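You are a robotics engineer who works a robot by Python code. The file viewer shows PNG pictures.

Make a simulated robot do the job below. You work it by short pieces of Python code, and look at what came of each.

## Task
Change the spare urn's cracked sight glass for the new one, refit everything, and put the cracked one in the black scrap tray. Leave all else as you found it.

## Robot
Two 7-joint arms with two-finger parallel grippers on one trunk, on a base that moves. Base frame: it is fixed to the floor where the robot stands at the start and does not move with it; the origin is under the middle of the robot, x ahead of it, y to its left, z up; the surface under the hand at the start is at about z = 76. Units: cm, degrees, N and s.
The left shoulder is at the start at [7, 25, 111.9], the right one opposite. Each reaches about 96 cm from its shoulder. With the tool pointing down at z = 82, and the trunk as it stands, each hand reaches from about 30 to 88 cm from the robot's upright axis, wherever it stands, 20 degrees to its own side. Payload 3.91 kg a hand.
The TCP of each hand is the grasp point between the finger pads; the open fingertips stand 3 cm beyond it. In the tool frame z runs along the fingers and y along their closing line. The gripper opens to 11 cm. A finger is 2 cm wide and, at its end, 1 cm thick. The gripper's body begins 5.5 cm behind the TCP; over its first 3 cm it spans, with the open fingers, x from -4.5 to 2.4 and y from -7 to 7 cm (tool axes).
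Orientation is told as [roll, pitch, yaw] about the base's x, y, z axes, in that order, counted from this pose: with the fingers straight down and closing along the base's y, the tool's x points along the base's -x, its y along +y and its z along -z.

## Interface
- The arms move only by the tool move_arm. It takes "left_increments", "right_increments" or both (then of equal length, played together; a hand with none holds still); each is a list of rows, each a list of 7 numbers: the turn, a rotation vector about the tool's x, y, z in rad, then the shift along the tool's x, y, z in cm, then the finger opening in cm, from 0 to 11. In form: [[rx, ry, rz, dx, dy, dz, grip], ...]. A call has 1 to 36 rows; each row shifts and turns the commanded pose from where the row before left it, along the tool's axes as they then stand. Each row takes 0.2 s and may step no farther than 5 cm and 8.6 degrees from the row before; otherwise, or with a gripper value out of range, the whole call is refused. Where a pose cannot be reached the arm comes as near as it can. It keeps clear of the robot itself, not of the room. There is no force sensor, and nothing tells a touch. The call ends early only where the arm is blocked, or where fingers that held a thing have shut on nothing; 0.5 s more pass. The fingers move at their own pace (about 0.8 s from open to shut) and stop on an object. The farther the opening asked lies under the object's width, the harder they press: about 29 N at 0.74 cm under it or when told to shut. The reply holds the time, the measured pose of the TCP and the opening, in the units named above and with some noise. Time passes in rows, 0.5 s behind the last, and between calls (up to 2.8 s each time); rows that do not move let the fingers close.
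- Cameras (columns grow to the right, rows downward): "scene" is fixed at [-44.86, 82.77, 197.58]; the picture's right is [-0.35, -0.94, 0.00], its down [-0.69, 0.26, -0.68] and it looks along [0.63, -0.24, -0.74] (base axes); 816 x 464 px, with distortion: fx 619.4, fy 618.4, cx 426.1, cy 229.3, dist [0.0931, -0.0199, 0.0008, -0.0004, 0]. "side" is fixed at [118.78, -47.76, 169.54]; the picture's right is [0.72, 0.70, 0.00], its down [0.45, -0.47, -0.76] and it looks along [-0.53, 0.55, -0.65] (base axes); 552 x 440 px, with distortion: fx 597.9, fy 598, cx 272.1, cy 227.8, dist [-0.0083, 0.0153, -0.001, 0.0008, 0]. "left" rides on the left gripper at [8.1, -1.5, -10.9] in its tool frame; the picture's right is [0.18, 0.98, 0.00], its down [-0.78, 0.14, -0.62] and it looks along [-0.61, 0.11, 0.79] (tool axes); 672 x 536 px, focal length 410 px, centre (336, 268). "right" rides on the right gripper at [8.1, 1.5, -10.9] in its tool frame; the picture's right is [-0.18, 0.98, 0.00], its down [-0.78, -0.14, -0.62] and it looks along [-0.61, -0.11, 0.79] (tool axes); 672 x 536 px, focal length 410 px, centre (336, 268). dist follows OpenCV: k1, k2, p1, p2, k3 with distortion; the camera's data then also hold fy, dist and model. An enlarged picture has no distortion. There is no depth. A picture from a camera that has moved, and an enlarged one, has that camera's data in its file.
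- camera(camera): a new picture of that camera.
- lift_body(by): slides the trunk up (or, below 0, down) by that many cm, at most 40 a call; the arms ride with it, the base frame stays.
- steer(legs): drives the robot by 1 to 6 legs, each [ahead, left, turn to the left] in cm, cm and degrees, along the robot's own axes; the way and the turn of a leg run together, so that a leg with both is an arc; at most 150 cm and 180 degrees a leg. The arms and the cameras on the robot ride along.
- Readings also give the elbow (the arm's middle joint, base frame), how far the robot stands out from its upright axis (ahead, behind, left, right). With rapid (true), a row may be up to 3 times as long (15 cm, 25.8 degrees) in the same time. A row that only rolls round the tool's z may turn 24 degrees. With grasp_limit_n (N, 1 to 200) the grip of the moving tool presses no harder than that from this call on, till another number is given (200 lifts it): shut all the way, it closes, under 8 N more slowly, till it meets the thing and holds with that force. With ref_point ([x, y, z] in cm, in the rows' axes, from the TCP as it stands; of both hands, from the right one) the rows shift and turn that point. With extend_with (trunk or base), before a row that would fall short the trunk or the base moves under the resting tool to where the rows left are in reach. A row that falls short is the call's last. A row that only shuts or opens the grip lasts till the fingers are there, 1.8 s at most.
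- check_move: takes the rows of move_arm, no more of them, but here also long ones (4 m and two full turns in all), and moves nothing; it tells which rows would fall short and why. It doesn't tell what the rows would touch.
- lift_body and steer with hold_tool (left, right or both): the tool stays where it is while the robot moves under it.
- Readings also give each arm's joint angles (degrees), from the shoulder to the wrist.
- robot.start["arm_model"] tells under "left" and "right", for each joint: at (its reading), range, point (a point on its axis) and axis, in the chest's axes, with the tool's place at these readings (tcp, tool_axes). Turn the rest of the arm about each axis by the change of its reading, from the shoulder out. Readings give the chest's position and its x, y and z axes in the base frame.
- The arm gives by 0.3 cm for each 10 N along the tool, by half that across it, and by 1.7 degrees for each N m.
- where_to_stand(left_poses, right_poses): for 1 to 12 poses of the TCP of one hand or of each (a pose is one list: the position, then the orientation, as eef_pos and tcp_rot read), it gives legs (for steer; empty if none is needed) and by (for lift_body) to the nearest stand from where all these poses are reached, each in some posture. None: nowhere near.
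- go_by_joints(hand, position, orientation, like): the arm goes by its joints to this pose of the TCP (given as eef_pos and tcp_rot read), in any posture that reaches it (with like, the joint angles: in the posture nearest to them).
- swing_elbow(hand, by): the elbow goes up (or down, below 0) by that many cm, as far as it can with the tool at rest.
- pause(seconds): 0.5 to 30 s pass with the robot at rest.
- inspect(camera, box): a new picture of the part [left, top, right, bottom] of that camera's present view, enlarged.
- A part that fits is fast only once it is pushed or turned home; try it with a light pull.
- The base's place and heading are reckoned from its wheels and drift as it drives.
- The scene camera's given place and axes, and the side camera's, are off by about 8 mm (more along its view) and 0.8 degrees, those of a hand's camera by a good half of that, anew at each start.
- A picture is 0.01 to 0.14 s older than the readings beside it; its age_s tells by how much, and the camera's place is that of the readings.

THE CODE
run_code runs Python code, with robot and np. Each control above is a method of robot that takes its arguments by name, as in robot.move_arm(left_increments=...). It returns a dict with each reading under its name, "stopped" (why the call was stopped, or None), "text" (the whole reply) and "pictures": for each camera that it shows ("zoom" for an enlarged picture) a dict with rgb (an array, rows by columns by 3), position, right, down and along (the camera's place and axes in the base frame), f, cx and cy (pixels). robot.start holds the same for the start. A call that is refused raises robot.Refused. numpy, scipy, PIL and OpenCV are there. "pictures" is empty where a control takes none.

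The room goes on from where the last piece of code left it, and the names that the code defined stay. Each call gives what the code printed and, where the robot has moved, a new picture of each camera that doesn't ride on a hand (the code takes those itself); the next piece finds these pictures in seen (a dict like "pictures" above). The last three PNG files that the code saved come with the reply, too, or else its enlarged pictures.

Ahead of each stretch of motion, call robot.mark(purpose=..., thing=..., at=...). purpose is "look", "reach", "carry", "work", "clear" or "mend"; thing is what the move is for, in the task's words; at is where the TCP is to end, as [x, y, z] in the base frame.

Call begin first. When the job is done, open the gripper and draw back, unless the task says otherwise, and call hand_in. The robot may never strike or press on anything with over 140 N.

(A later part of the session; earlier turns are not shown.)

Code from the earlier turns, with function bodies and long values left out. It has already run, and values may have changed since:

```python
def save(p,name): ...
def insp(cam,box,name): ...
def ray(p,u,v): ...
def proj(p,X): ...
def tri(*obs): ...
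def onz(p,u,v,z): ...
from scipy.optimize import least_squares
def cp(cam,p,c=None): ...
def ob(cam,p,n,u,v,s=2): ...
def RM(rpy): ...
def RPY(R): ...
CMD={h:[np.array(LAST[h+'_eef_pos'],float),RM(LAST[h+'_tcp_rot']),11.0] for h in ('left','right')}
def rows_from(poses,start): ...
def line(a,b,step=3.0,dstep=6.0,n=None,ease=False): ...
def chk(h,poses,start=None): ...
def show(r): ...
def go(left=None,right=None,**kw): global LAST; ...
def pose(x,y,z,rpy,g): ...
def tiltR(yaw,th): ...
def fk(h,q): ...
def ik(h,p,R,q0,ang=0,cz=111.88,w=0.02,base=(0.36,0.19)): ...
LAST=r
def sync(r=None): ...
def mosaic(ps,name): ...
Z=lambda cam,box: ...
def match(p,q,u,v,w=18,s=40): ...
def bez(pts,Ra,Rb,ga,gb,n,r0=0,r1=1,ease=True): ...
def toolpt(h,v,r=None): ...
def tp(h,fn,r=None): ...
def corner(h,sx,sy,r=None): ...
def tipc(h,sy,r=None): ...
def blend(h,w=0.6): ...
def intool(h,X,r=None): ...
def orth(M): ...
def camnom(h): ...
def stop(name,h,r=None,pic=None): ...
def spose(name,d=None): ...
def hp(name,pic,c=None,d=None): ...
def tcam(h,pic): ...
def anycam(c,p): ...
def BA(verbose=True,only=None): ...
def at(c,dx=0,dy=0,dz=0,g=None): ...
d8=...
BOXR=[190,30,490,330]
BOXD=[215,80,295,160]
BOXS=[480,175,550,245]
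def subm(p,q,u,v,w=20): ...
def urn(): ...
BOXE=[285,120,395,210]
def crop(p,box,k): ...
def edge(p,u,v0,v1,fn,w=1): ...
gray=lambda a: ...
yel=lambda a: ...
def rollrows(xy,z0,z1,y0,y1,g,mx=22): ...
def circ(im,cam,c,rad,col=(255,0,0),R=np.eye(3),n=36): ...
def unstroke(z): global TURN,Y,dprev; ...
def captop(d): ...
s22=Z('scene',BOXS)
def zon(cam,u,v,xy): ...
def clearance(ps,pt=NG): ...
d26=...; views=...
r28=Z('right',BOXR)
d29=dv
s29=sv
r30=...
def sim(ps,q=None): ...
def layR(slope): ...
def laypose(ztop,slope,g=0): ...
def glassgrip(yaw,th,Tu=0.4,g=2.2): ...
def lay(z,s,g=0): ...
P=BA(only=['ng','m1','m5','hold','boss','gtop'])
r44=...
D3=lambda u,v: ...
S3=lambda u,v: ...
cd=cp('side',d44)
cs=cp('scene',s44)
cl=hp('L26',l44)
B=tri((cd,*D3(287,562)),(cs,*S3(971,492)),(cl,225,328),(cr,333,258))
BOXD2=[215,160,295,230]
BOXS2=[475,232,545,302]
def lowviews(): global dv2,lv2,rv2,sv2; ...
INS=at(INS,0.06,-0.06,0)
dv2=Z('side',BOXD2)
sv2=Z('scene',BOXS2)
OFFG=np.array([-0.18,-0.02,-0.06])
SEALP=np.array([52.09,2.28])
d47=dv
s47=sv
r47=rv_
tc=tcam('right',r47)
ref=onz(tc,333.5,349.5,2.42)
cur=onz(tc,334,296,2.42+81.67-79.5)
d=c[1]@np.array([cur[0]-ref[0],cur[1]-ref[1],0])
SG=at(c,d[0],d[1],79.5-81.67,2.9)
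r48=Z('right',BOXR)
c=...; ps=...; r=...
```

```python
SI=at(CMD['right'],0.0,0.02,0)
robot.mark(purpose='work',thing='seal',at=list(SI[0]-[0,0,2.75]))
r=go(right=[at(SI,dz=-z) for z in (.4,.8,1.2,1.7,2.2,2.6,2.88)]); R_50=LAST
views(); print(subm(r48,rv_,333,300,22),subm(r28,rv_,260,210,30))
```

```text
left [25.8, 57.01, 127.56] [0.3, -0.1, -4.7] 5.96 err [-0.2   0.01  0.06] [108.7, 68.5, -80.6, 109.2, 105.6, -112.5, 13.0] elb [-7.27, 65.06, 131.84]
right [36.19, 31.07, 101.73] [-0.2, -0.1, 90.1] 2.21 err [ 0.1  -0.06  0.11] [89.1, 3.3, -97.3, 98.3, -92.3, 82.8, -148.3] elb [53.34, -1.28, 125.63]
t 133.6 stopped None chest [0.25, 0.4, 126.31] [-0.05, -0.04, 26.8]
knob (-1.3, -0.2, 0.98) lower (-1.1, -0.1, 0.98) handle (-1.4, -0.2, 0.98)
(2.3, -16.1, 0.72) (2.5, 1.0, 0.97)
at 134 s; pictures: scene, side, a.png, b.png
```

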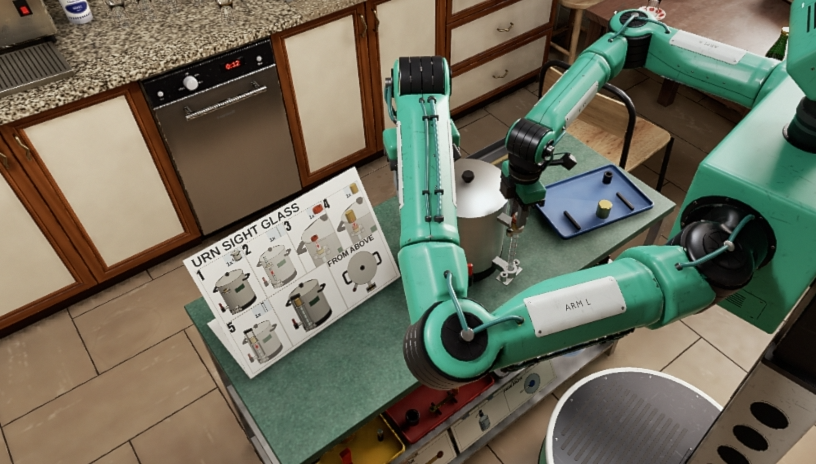

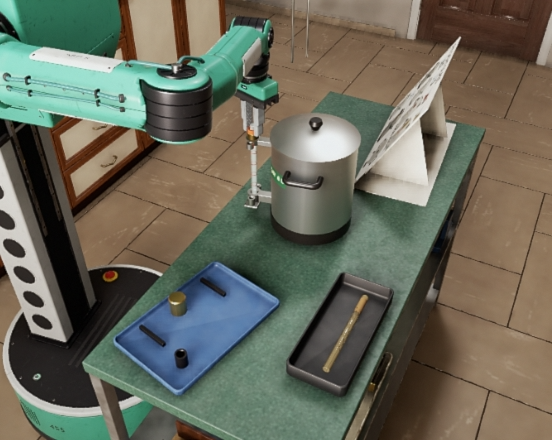

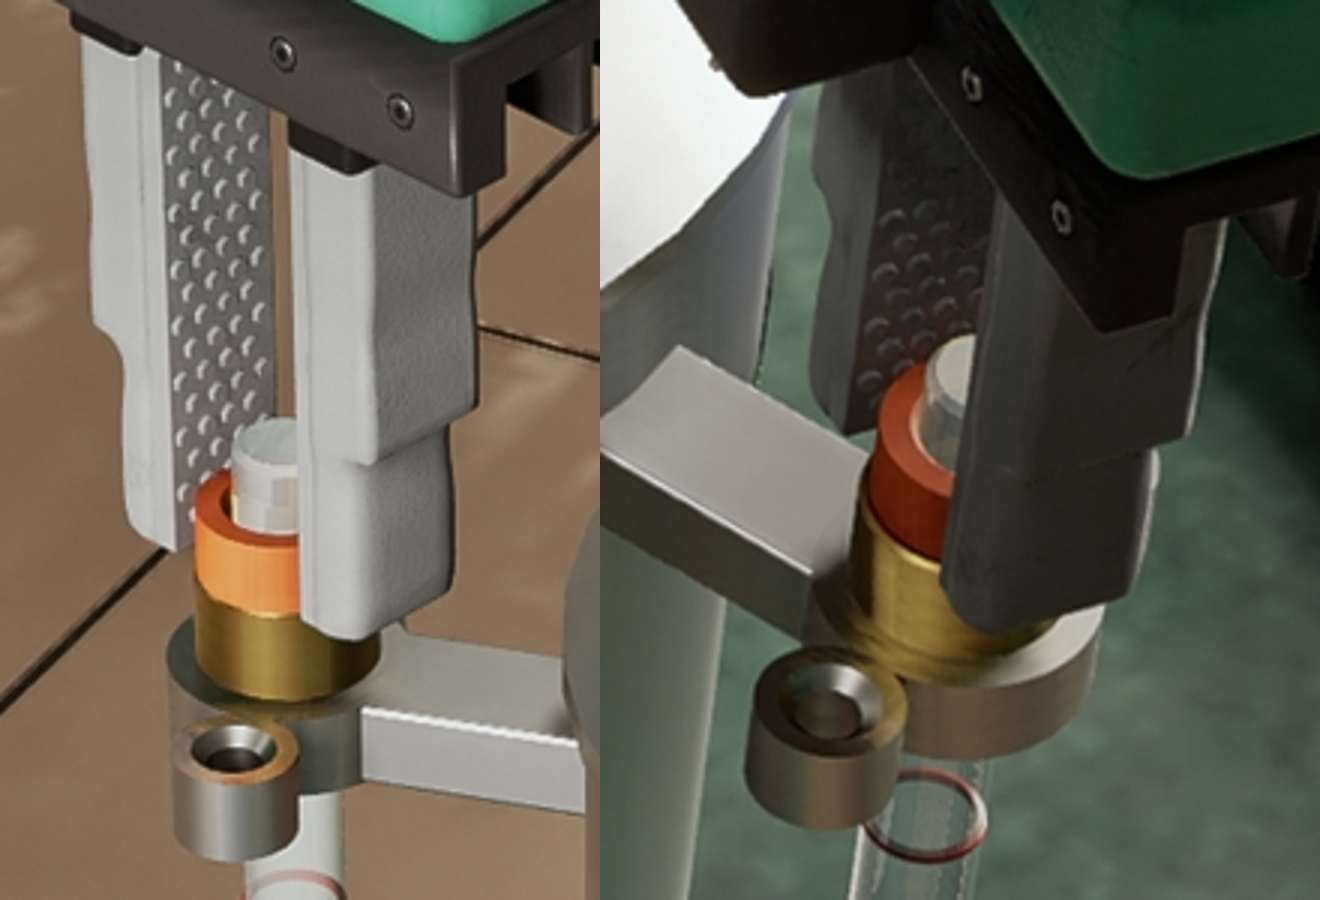

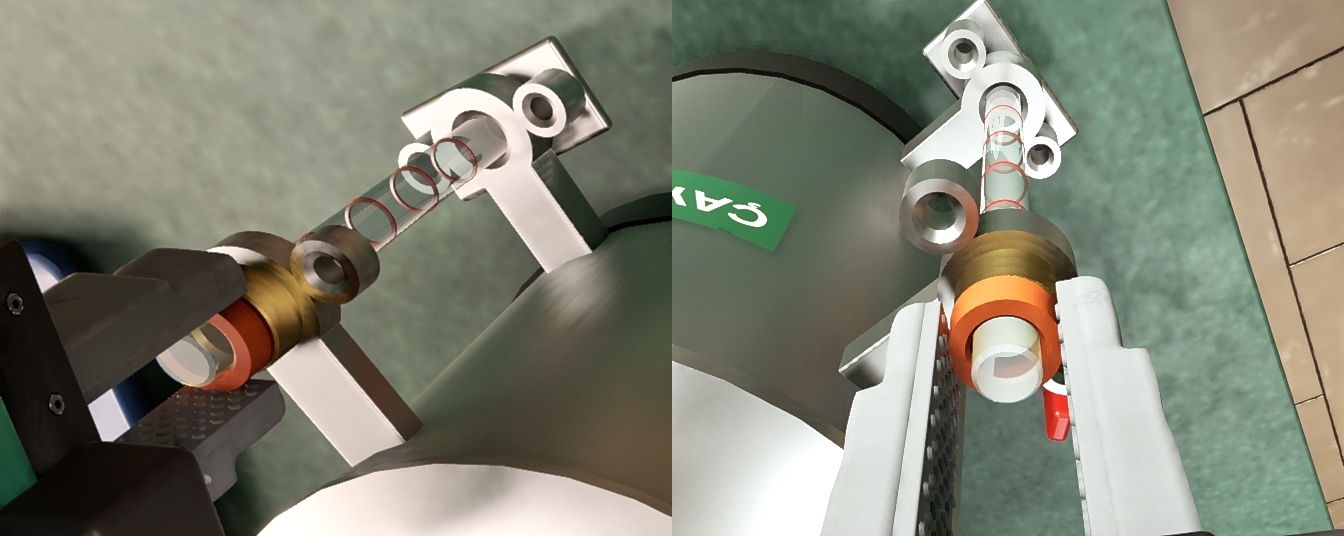

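```python
c=at(SI,dz=-2.75); robot.mark(purpose='clear',thing='seal',at=list(c[0]+[0,0,4]))
r=go(right=[at(c,g=3.1)]); c=CMD['right']
CAPP=np.array([47.9,-2.62])
ps=[at(c,dz=1),at(c,dz=3,g=3.3)]
ps+=bez([ps[-1][0],ps[-1][0]+[0,-3,5],[41,13,108],[*CAPP,99],[*CAPP,84.6]],c[1],RM([0,0,50]),3.3,4.7,14,0,0.8)
robot.mark(purpose='reach',thing='brass cap',at=[*CAPP,80.4])
r=go(right=ps); R_51=LAST
views(); d51,s51,l51,r51=dv,sv,lv,rv_
print(subm(d26,d51,265,292,16),subm(s22,s51,424,298,16))
```

```text
left [25.81, 57.0, 127.57] [0.3, -0.3, -4.7] 5.96 err [-0.19  0.    0.07] [108.7, 68.5, -80.6, 109.2, 105.6, -112.5, 13.0] elb [-7.27, 65.06, 131.84]
right [36.16, 31.06, 101.91] [-0.1, 0.0, 90.1] 3.14 err [ 0.07 -0.07  0.16] [89.2, 3.4, -97.3, 98.4, -92.2, 82.9, -148.3] elb [53.34, -1.28, 125.63]
t 134.3 stopped None chest [0.25, 0.39, 126.31] [-0.05, -0.04, 26.8]
left [25.95, 56.89, 127.57] [0.5, -0.3, -4.5] 5.96 err [-0.05 -0.11  0.07] [108.4, 68.6, -80.5, 109.1, 105.4, -112.4, 12.8] elb [-7.67, 65.27, 132.11]
right [47.98, -2.75, 84.51] [-0.2, 0.1, 50.0] 4.63 err [ 0.08 -0.13 -0.09] [74.5, 53.5, -111.7, 121.4, -117.6, 67.0, -128.0] elb [52.96, -36.47, 119.31]
t 138.0 stopped None chest [0.49, 0.29, 126.38] [-0.05, -0.04, 26.8]
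knob (-1.3, -0.2, 0.98) lower (-1.1, -0.2, 0.98) handle (-1.4, -0.2, 0.98)
(0.6, 2.3, 0.81) (1.6, -2.4, 0.89)
at 138 s; pictures: scene, side, a.png, b.png
```

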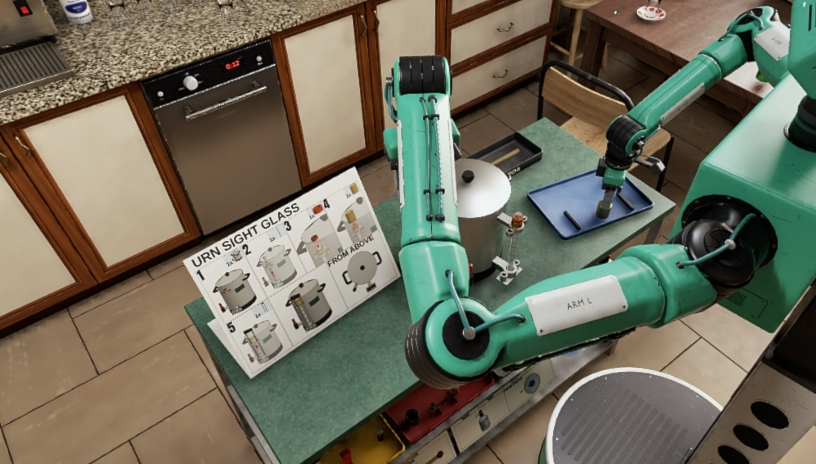

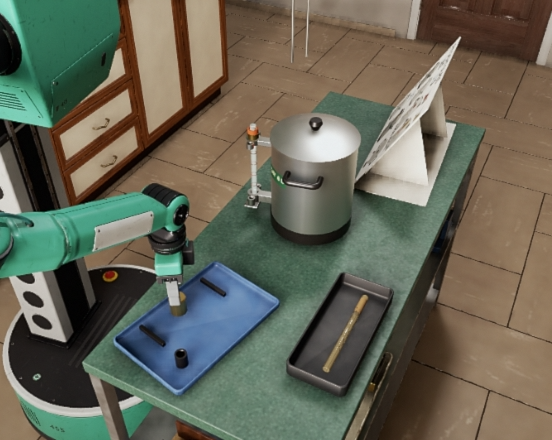

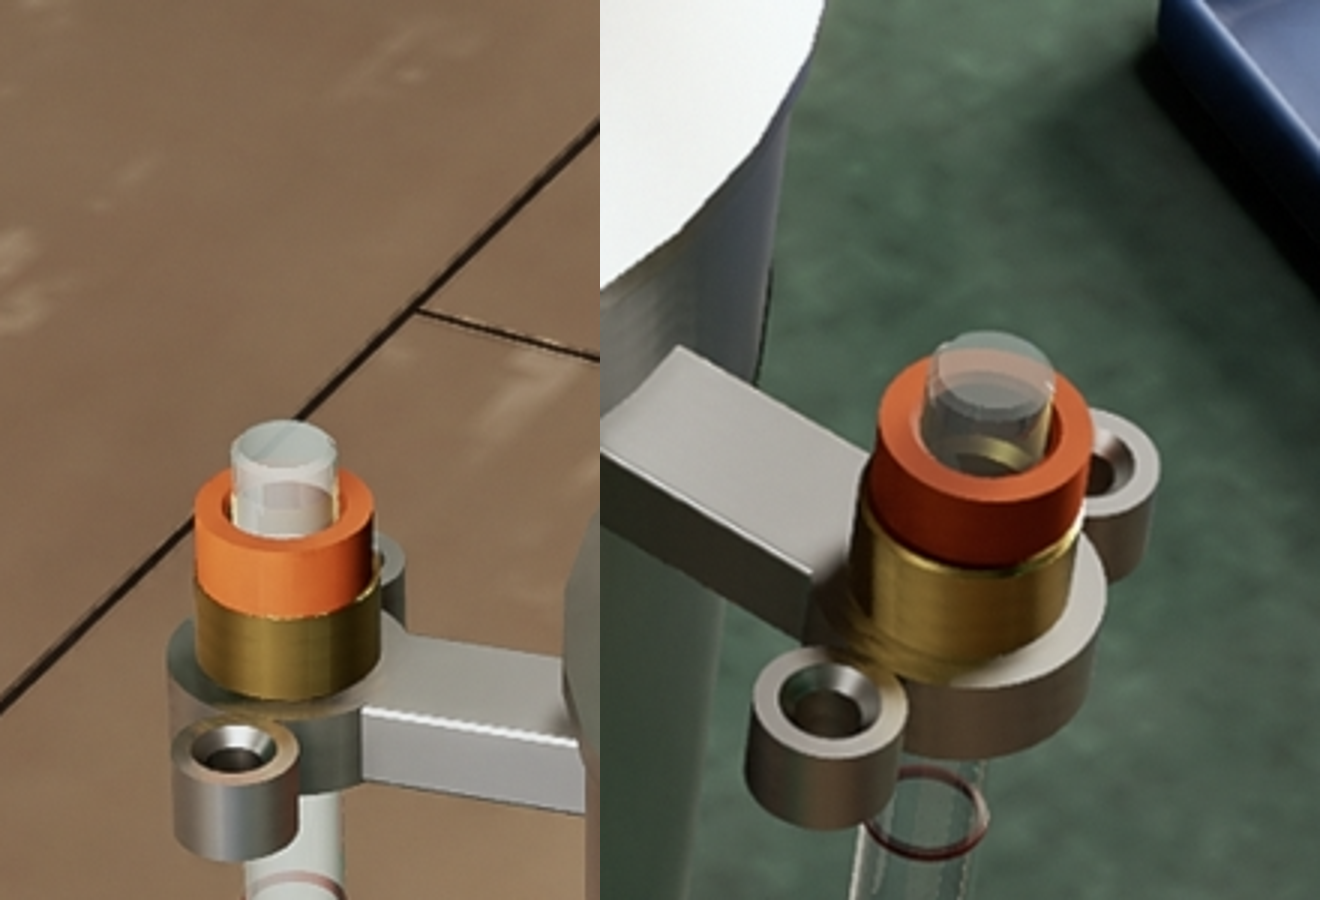

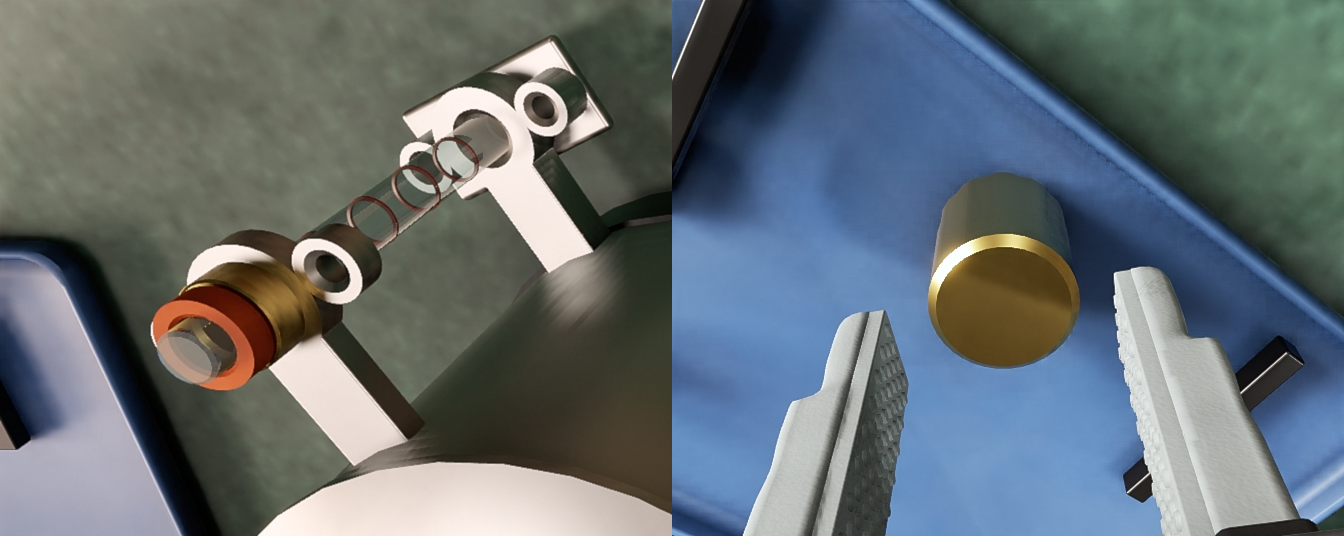

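```python
def capfit(l,r_,t,b,z0=None):
    def ext(x):
        pts=np.array([proj(tc,[x[0]+1.5*np.cos(a),x[1]+1.5*np.sin(a),x[2]]) for a in np.linspace(0,2*np.pi,180)])
        return np.r_[np.array([pts[:,0].min()-l,pts[:,0].max()-r_,pts[:,1].min()-t,pts[:,1].max()-b]),0 if z0 is None else (x[2]-z0)/0.03]
    s=least_squares(ext,[0,0,z0 or 0]); return s.x,s.fun
f,e=capfit(265,400,247,364,4.31); print(f,e)
print('first grip',capfit(252,423,355,486,0.12))
c=CMD['right']; d=c[1]@np.array([f[0],f[1]+0.03,0])
CG=at(c,d[0],d[1],-4.15,4.2)
r=go(right=line(c,CG,n=4,ease=True)); R_52=LAST
r52=Z('right',BOXR); im=r52['rgb'].astype('uint8').copy(); circ(im,tc,[0,-0.03,LAST['right_eef_pos'][2]-80.2],1.5); mosaic([crop(dict(rgb=im),(180,220,500,520),3)],'a.png')
```

```text
[-0.112 -0.043  4.313] [ 0.392 -0.392 -0.827  0.981  0.112]
first grip (array([-0.118, -0.004,  0.108]), array([ 1.383, -1.387, -0.764,  0.726, -0.391]))
left [25.94, 56.9, 127.57] [0.4, -0.3, -4.7] 5.96 err [-0.06 -0.1   0.07] [108.4, 68.6, -80.5, 109.1, 105.4, -112.4, 12.8] elb [-7.67, 65.27, 132.11]
right [48.14, -2.7, 80.4] [-0.2, 0.2, 50.0] 4.33 err [ 0.16 -0.16 -0.05] [70.5, 51.3, -112.6, 116.8, -120.8, 63.7, -128.0] elb [52.98, -35.0, 117.16]
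t 139.2 stopped None chest [0.48, 0.3, 126.38] [-0.05, -0.04, 26.8]
at 139 s; pictures: scene, side, a.png
```

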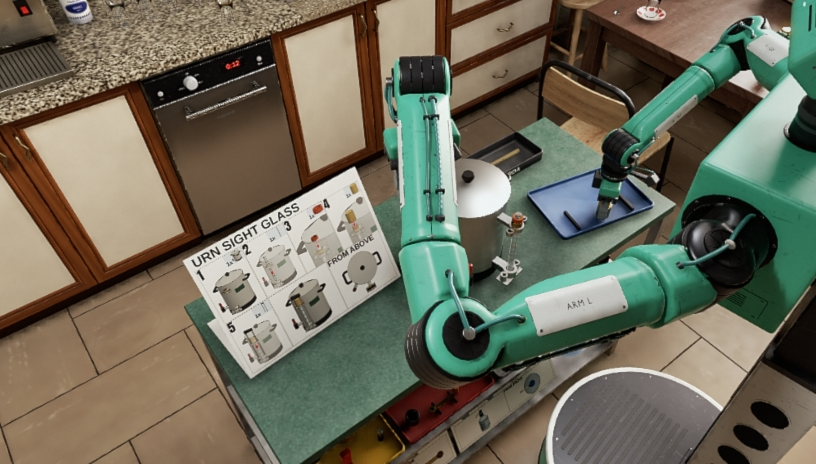

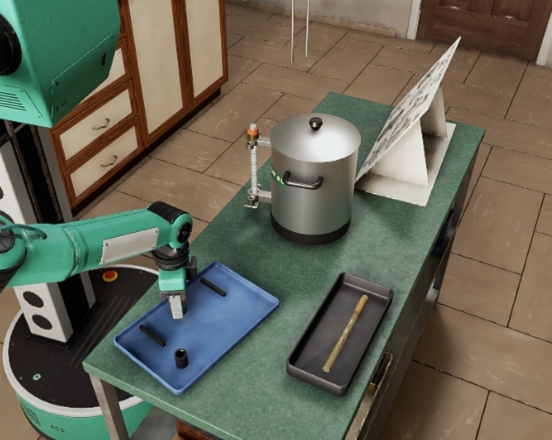

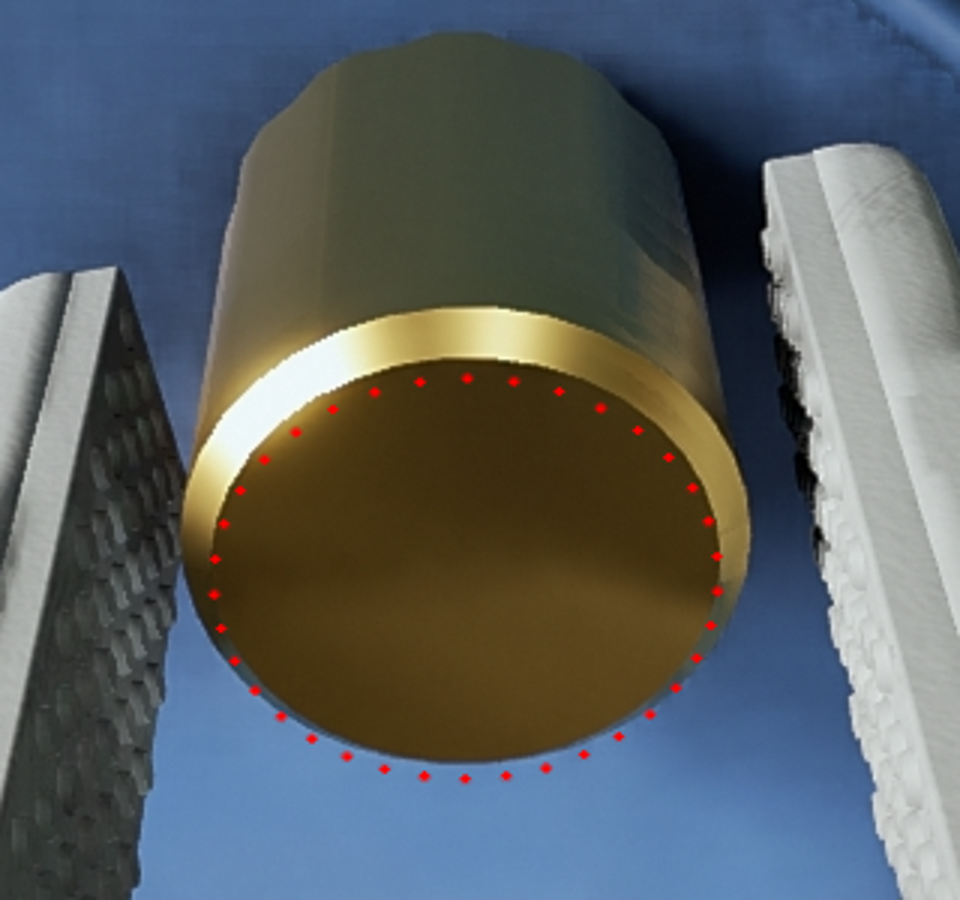

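```python
d=CG[1]@np.array([0.08,0,0]); CG=at(CG,d[0],d[1],0)
r=go(right=[at(CG,g=3.9),at(CG,g=0)],grasp_limit_n=25); R_53=LAST
robot.mark(purpose='carry',thing='brass cap',at=[36.06,31.12,101.9])
c=CMD['right']; e=np.array([36.03,31.15,105.6])
ps=[at(c,dz=.8),at(c,dz=3)]
ps+=bez([ps[-1][0],[*CAPP,101],[39,17,112],[e[0],e[1],111],e],c[1],RM([0,0,100]),0,0,14,0.15,0.9)
r=chk('right',ps)
if 'every row' in r['text']:
    r=go(right=ps); R_54=LAST
    views(); d54,s54,l54,r54=dv,sv,lv,rv_
```

```text
left [25.91, 56.89, 127.58] [0.3, -0.3, -4.6] 5.96 err [-0.09 -0.11  0.08] [108.4, 68.6, -80.5, 109.1, 105.4, -112.4, 12.8] elb [-7.67, 65.27, 132.11]
right [48.08, -2.64, 80.55] [-0.1, 0.1, 50.0] 3.42 err [ 0.15 -0.04  0.1 ] [70.5, 51.5, -112.6, 117.0, -120.9, 63.7, -128.0] elb [53.1, -35.12, 116.97]
t 140.2 stopped None chest [0.46, 0.29, 126.38] [-0.05, -0.04, 26.8]
every row is in reach
left [25.94, 56.91, 127.56] [0.4, -0.3, -4.6] 5.96 err [-0.06 -0.09  0.06] [108.4, 68.5, -80.4, 109.3, 105.5, -112.4, 13.1] elb [-7.62, 65.12, 132.03]
right [36.11, 31.2, 105.58] [-0.1, 0.2, 100.1] 3.42 err [ 0.08  0.05 -0.02] [92.5, 3.3, -95.1, 98.6, -88.5, 84.8, -158.4] elb [53.43, -1.59, 128.0]
t 143.9 stopped None chest [0.26, 0.44, 126.44] [-0.05, -0.04, 26.8]
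knob (-1.3, -0.2, 0.97) lower (-1.1, -0.1, 0.98) handle (-1.4, -0.2, 0.98)
at 144 s; pictures: scene, side, a.png, b.png
```

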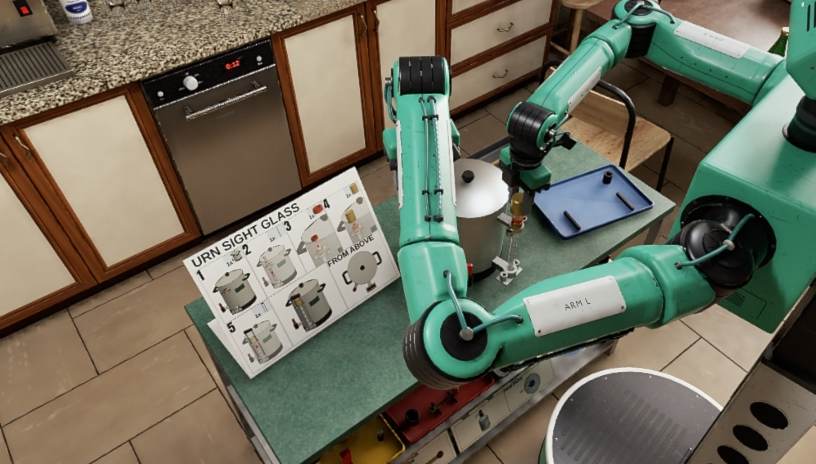

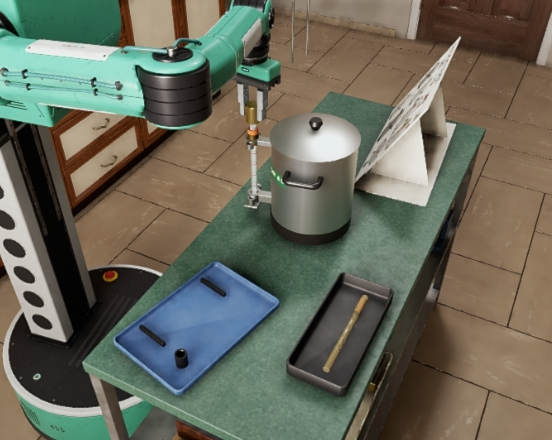

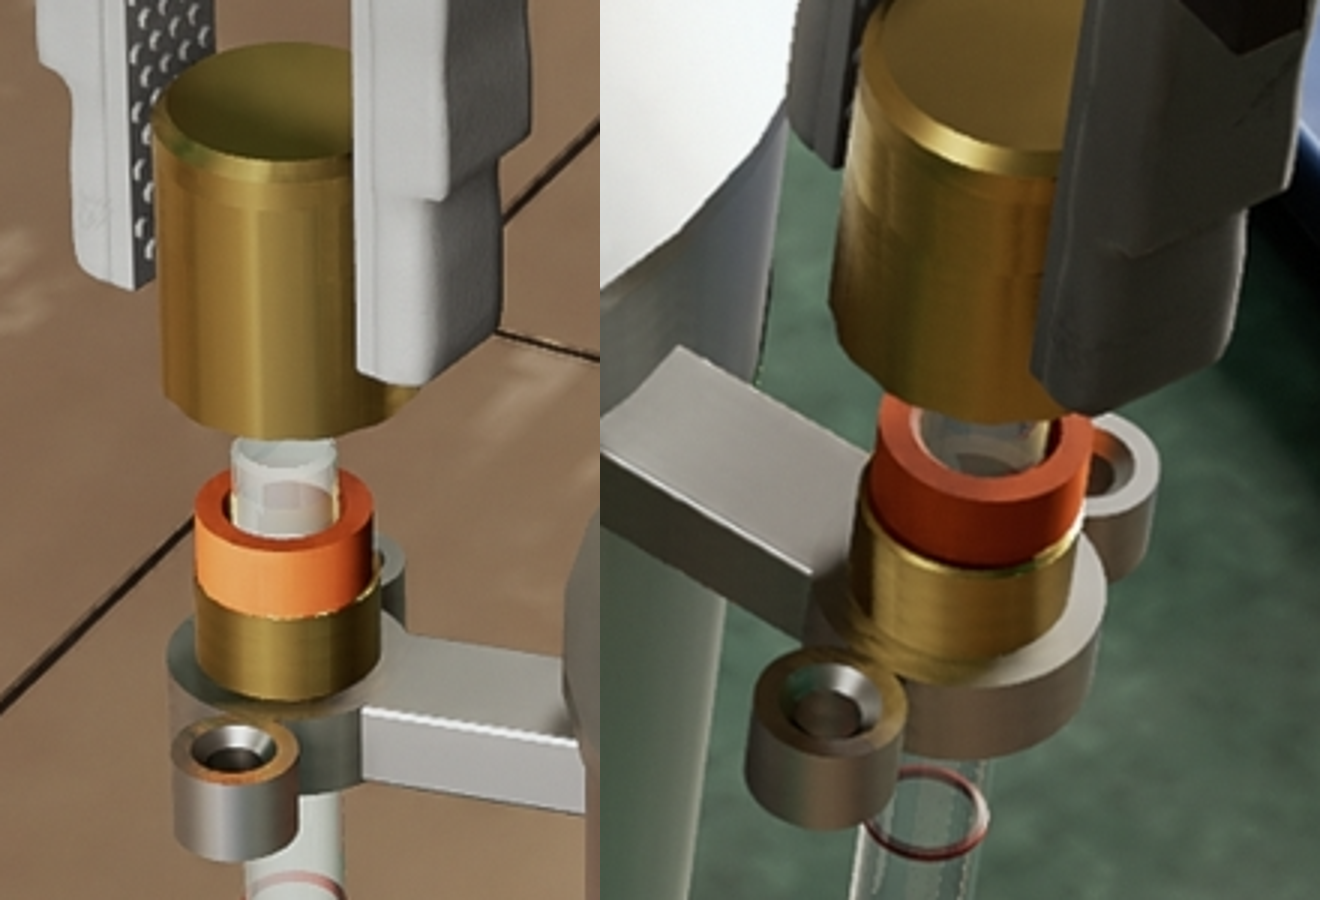

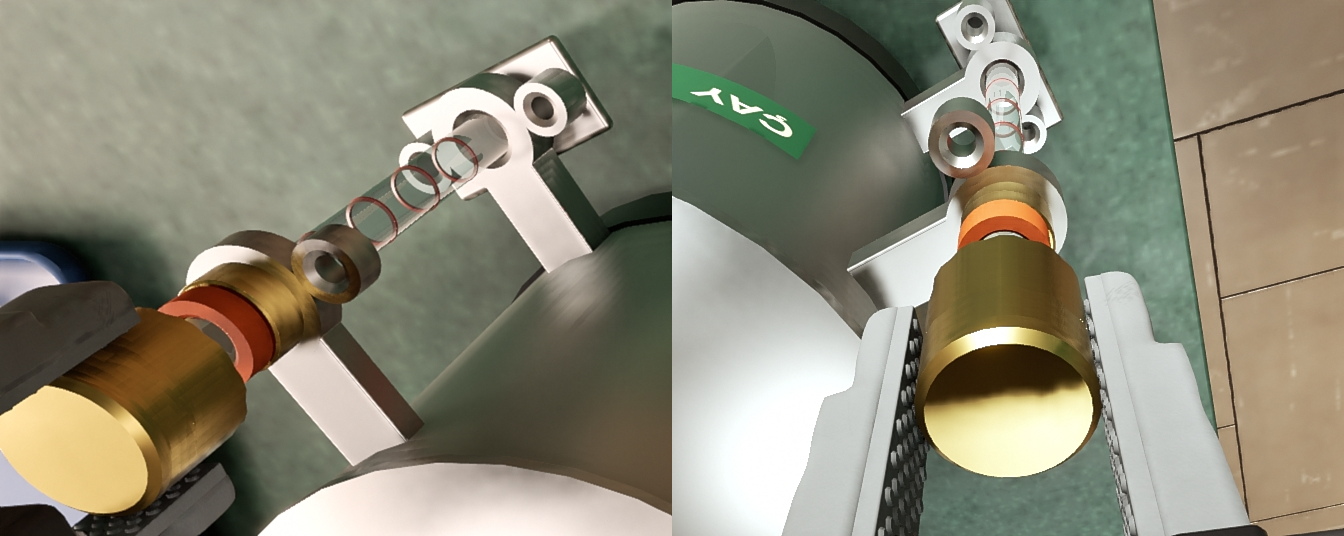

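```python
C=tri((cd,*D3(287,100.5)),(cs,*S3(1023,49)),(cl,72,451)); print(C,B)
stop('R54','right',R_54,r54); p,R=spose('R54')
print('ue- in tool',onz(tc,959.5-672,147,p[2]-97.05), 'expected',R.T@(P['ue-2']-p), p)
print(capfit(924-672,1093-672,344,476,0.38))
```

```text
(array([ 36.09,  31.3 , 105.34]), [0.02, 0.02, 0.02]) (array([36.03, 31.12, 98.46]), [0.03, 0.03, 0.01, 0.06])
ue- in tool [ 2.29 -0.71  8.49] expected [ 2.356 -0.701  8.478] [ 36.104  31.217 105.538]
(array([-0.07 , -0.01 ,  0.361]), array([ 1.461, -1.466, -0.249,  0.032, -0.637]))
at 144 s; pictures: none, as the robot has not moved
```

```python
CI=at(CMD['right'],-0.05,-0.16,0)
robot.mark(purpose='work',thing='brass cap',at=[36.05,31.1,101.45])
r=go(right=[at(CI,dz=-z) for z in (.5,1.1,1.7,2.2,2.7,3.1,3.5,3.9)]); R_55=LAST
views(); d55=dv; e55=Z('right',BOXE)
print('captop now',captop(d55),'home ~206.8, at 871deg ~198.9')
```

```text
left [25.88, 57.01, 127.42] [0.4, -0.3, -4.6] 5.96 err [-0.12  0.01 -0.08] [108.4, 68.6, -80.5, 109.3, 105.5, -112.4, 13.1] elb [-7.62, 65.12, 132.03]
right [36.0, 31.11, 101.93] [-0.2, 0.1, 100.0] 3.42 err [0.02 0.12 0.23] [89.7, 3.2, -97.8, 98.4, -91.8, 82.4, -158.1] elb [53.44, -1.72, 126.2]
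t 145.8 stopped None chest [0.23, 0.47, 126.45] [-0.05, -0.04, 26.8]
knob (-1.5, -0.2, 0.97) lower (-1.3, -0.0, 0.98) handle (-1.4, -0.3, 0.98)
captop now 197.54 home ~206.8, at 871deg ~198.9
at 146 s; pictures: scene, side, a.png, b.png
```

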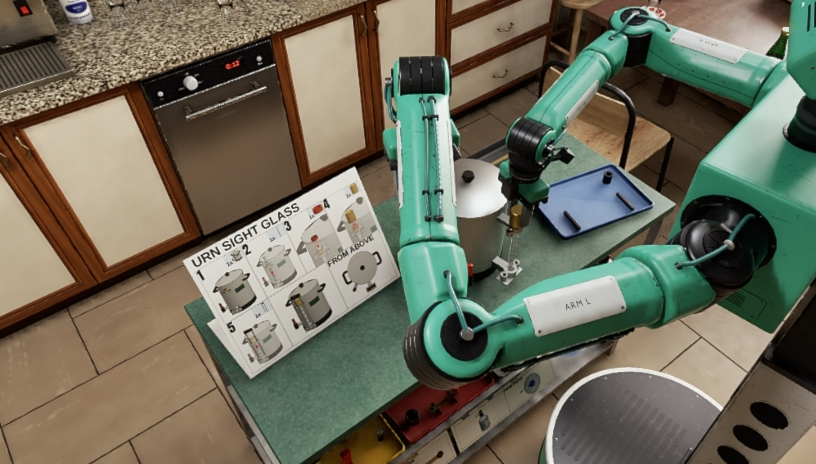

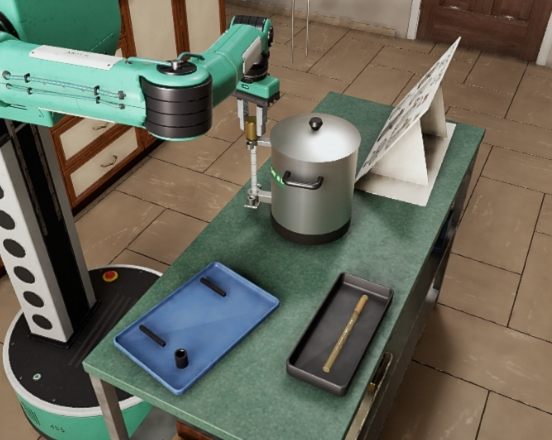

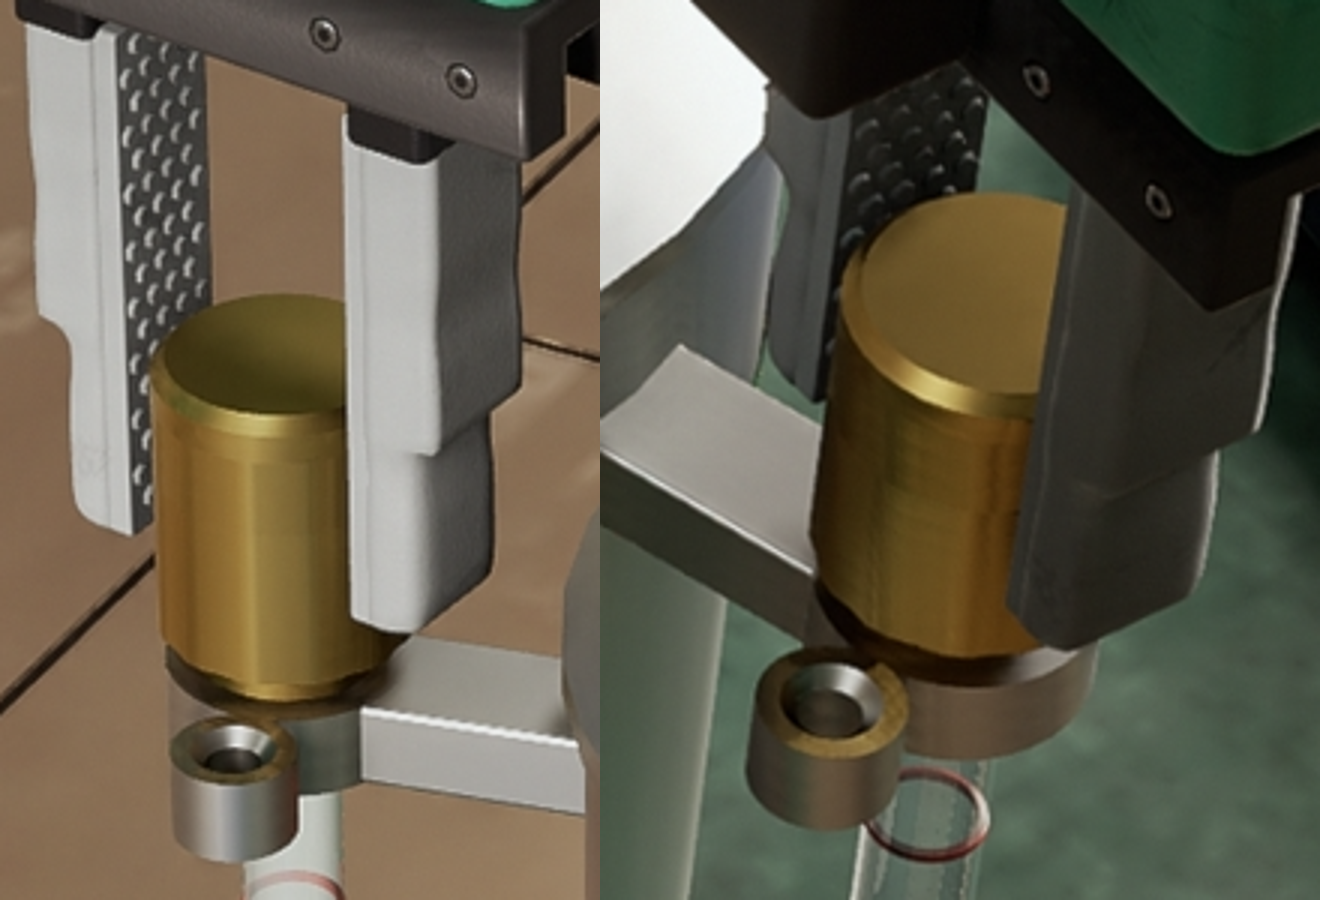

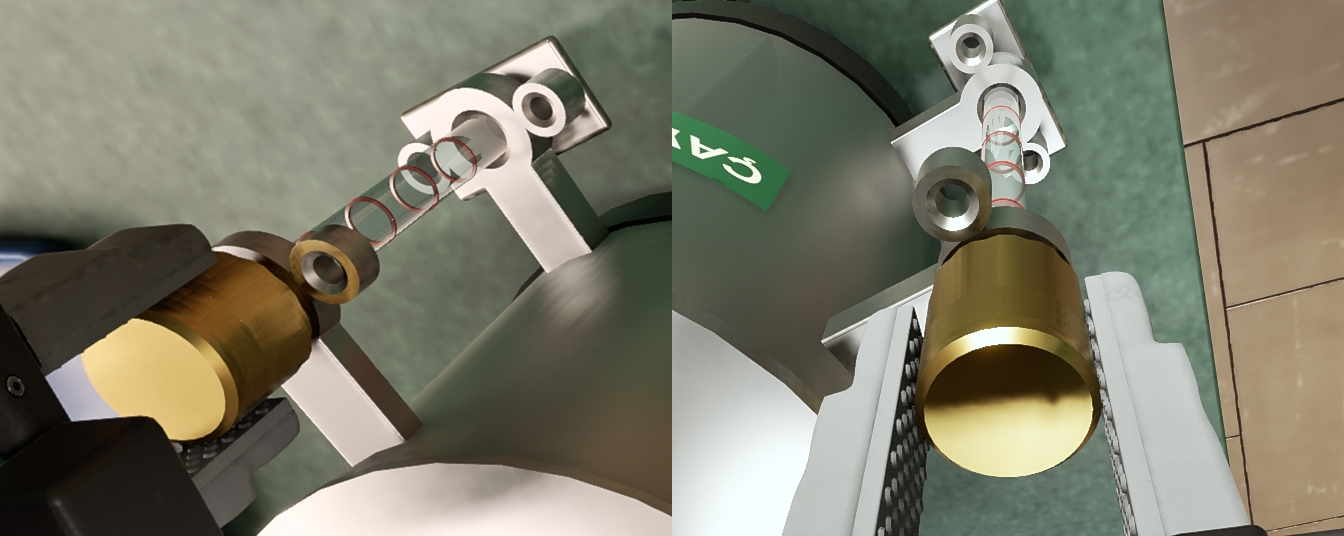

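```python
XY=CI[0][:2]+[0.03,0.03]; z0=CMD['right'][0][2]; print(XY,z0)
r=go(right=rollrows(XY,z0,z0-0.12,100,-215,0,20)); TURN=315
def capstat():
    global dv,sv,rv_
    dv=Z('side',BOXD); sv=Z('scene',BOXS); rv_=Z('right',BOXR); e=Z('right',BOXE)
    print('turn',TURN,'captop',captop(dv),'eye shift',subm(d8,dv,250,368,16)); urn()
    mosaic([crop(dv,(190,170,350,395),3),crop(sv,(330,170,520,410),3),e],'a.png')
capstat()
```

```text
[36.01 31.02] 101.69999999999999
left [25.89, 57.02, 127.41] [0.3, -0.1, -4.6] 5.96 err [-0.11  0.02 -0.09] [108.5, 68.5, -80.4, 109.2, 105.6, -112.5, 13.1] elb [-7.28, 65.2, 132.02]
right [36.1, 31.15, 101.72] [-0.2, 0.2, 145.3] 3.42 err [0.09 0.13 0.14] [85.9, 3.7, -93.9, 98.5, -95.1, 86.4, 156.5] elb [53.54, -1.95, 123.69]
t 149.6 stopped None chest [0.36, 0.51, 126.39] [-0.05, -0.04, 26.8]
turn 315 captop 200.29 eye shift (-2.3, -0.1, 0.98)
knob (-1.5, -0.2, 0.97) lower (-1.3, -0.0, 0.98) handle (-1.4, -0.3, 0.98)
at 150 s; pictures: scene, side, a.png
```

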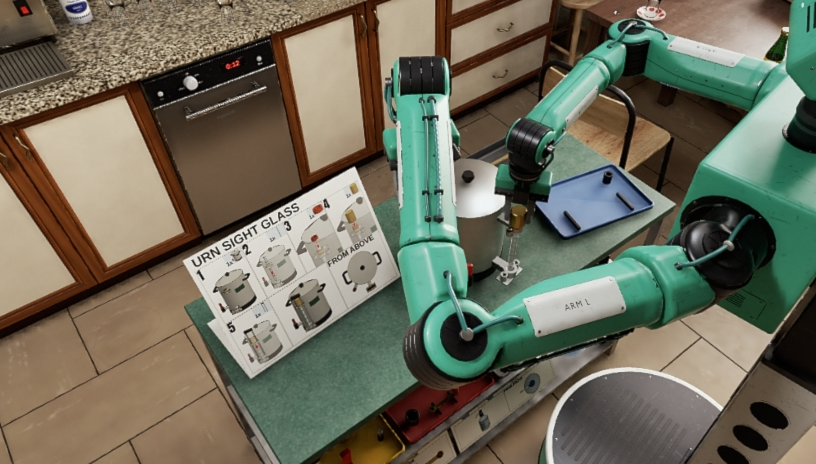

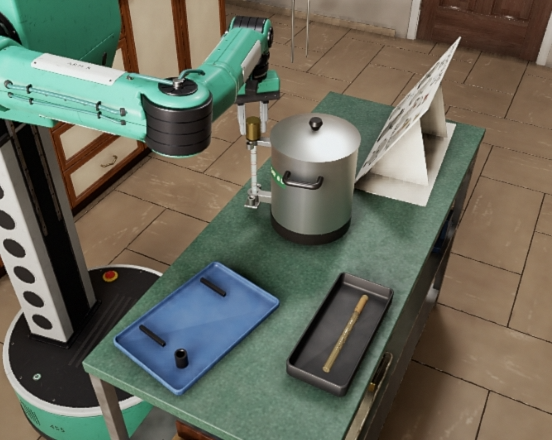

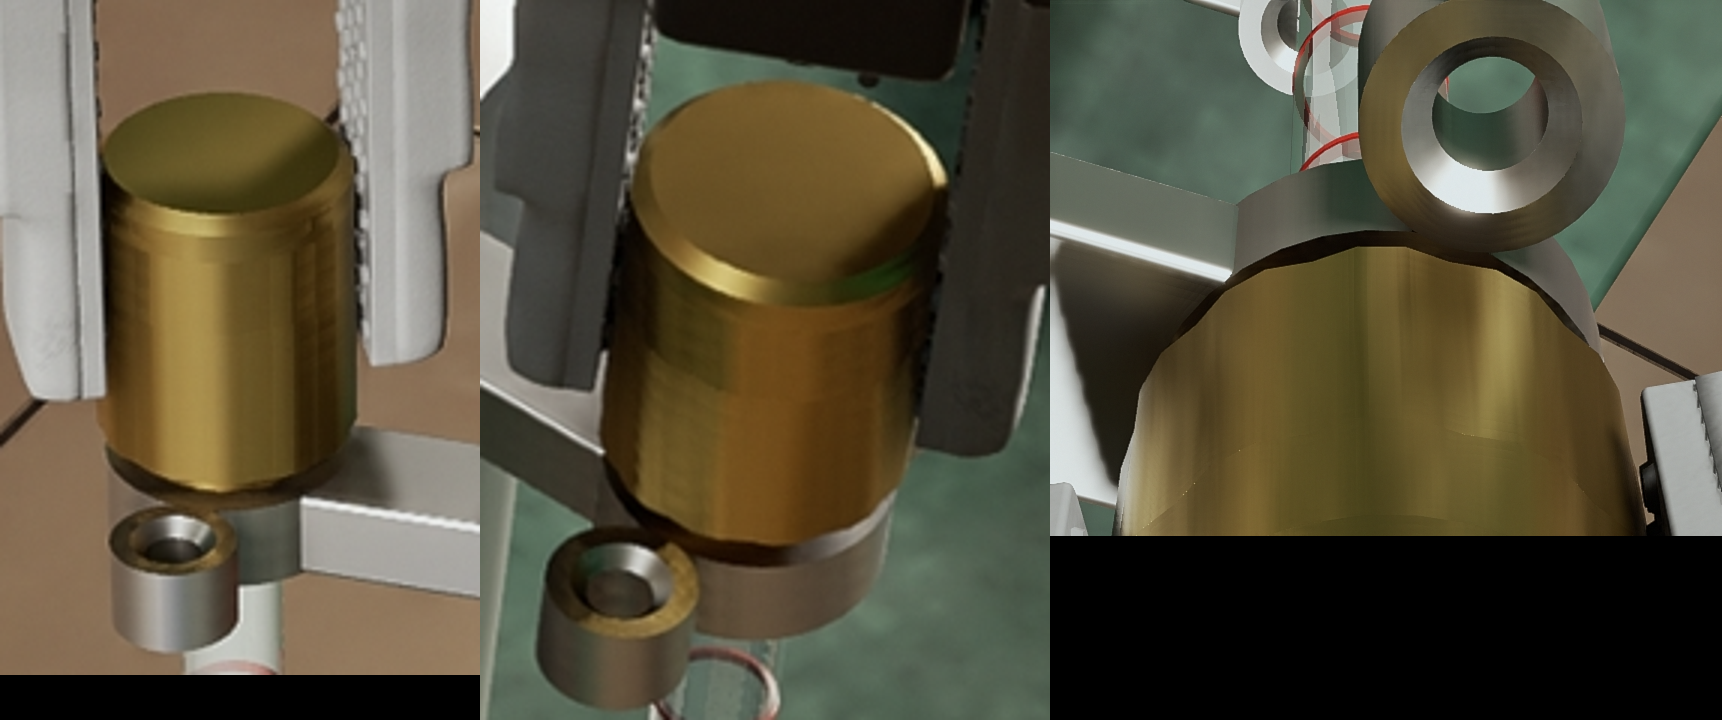

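```python
def instroke(z,amount=315,y0=-215):
    global TURN
    ps=[pose(*XY,z,[0,0,y0],4.1)]+rollrows(XY,z,z,y0,100,4.1,23.5)+[pose(*XY,z,[0,0,100],4.1),pose(*XY,z,[0,0,100],0)]
    ps+=rollrows(XY,z-.05,z-.1-amount/360*.15,100,100-amount,0,20)
    assert len(ps)<=36
    r=go(right=ps); TURN+=amount; capstat()
instroke(101.65)
if 202.4<captop(dv)<203.8 and not LAST['stopped']:
    instroke(101.5)
```

```text
left [25.91, 56.99, 127.42] [0.3, -0.2, -4.7] 5.96 err [-0.09 -0.01 -0.08] [108.4, 68.6, -80.4, 109.3, 105.5, -112.4, 13.0] elb [-7.28, 65.2, 132.02]
right [36.16, 30.96, 101.49] [0.1, 0.1, 144.6] 3.44 err [ 0.15 -0.06  0.07] [85.6, 3.6, -94.2, 98.2, -95.2, 86.2, 156.9] elb [53.31, -1.93, 123.56]
t 157.9 stopped None chest [0.3, 0.42, 126.51] [-0.05, -0.05, 26.8]
turn 630 captop 203.58 eye shift (-2.6, 0.2, 0.97)
knob (-1.8, -0.4, 0.97) lower (-1.6, 0.3, 0.97) handle (-1.2, -0.4, 0.97)
left [25.89, 57.0, 127.42] [0.3, -0.2, -4.7] 5.96 err [-0.11  0.   -0.08] [108.5, 68.5, -80.4, 109.2, 105.5, -112.5, 13.1] elb [-7.28, 65.2, 132.02]
right [36.15, 31.04, 101.31] [-0.1, 0.0, 144.9] 3.41 err [0.14 0.02 0.04] [85.8, 3.7, -94.6, 98.4, -95.2, 85.7, 156.8] elb [53.37, -1.82, 123.14]
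t 166.2 stopped None chest [0.33, 0.51, 126.46] [-0.05, -0.05, 26.8]
turn 945 captop 206.58 eye shift (-2.7, 0.3, 0.98)
knob (-1.8, -0.4, 0.97) lower (-1.5, 0.3, 0.96) handle (-1.1, -0.4, 0.97)
at 166 s; pictures: scene, side, a.png
```

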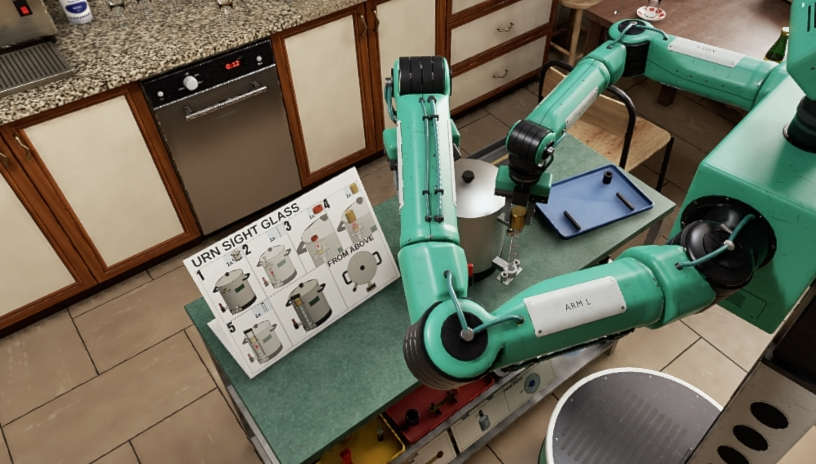

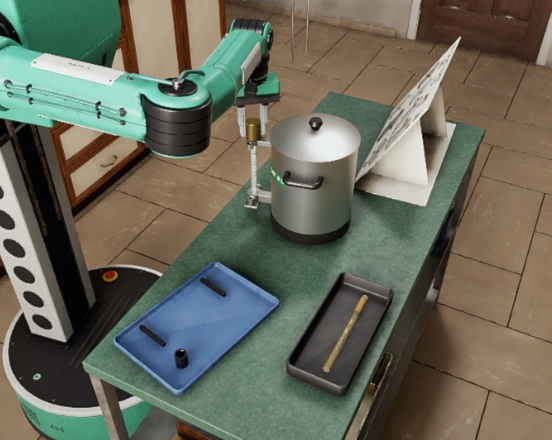

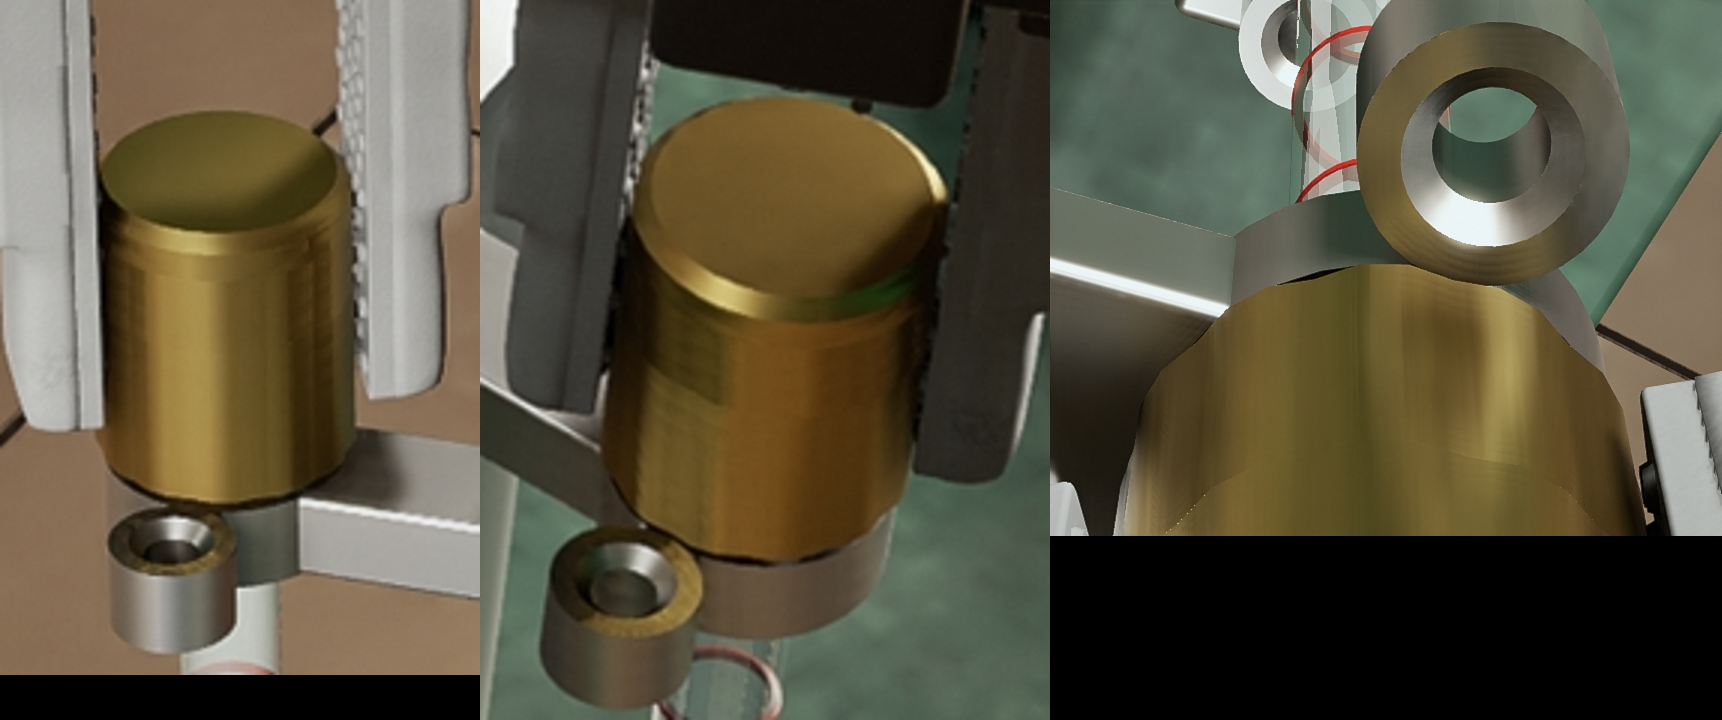

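```python
z=101.35
ps=[pose(*XY,z,[0,0,-215],4.1)]+rollrows(XY,z,z,-215,30,4.1,23.5)+[pose(*XY,z,[0,0,30],4.1),pose(*XY,z,[0,0,30],0)]
r=go(right=ps); eA=Z('right',BOXE)
r=go(right=rollrows(XY,z-.05,z-.13,30,-70,0,17)); TURN+=100; Y=-70; eB=Z('right',BOXE)
capstat(); mosaic([eA,eB],'b.png')
```

```text
left [25.89, 56.99, 127.43] [0.3, -0.2, -4.7] 5.96 err [-0.11 -0.01 -0.07] [108.5, 68.5, -80.4, 109.2, 105.5, -112.5, 13.0] elb [-7.28, 65.2, 132.02]
right [36.03, 30.95, 101.32] [-0.1, 0.2, 29.9] 3.43 err [ 0.02 -0.07 -0.03] [89.0, 3.3, -97.8, 98.3, -92.2, 82.4, -88.0] elb [53.28, -1.57, 125.7]
t 170.2 stopped None chest [0.33, 0.5, 126.46] [-0.05, -0.04, 26.8]
left [25.84, 57.03, 127.41] [0.3, -0.2, -4.6] 5.96 err [-0.16  0.03 -0.09] [108.5, 68.5, -80.4, 109.3, 105.5, -112.5, 13.1] elb [-7.28, 65.2, 132.02]
right [36.08, 30.98, 101.28] [0.0, 0.1, -70.1] 3.43 err [ 0.07 -0.04  0.06] [88.2, 3.5, -97.0, 98.4, -93.0, 82.9, 11.8] elb [53.56, -1.73, 124.64]
t 172.0 stopped None chest [0.29, 0.55, 126.47] [-0.05, -0.04, 26.8]
turn 1045 captop 208.18 eye shift (-3.0, 1.1, 0.97)
knob (-2.0, -0.3, 0.98) lower (-2.0, 0.8, 0.98) handle (-0.7, -0.2, 0.98)
at 172 s; pictures: scene, side, a.png, b.png
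```

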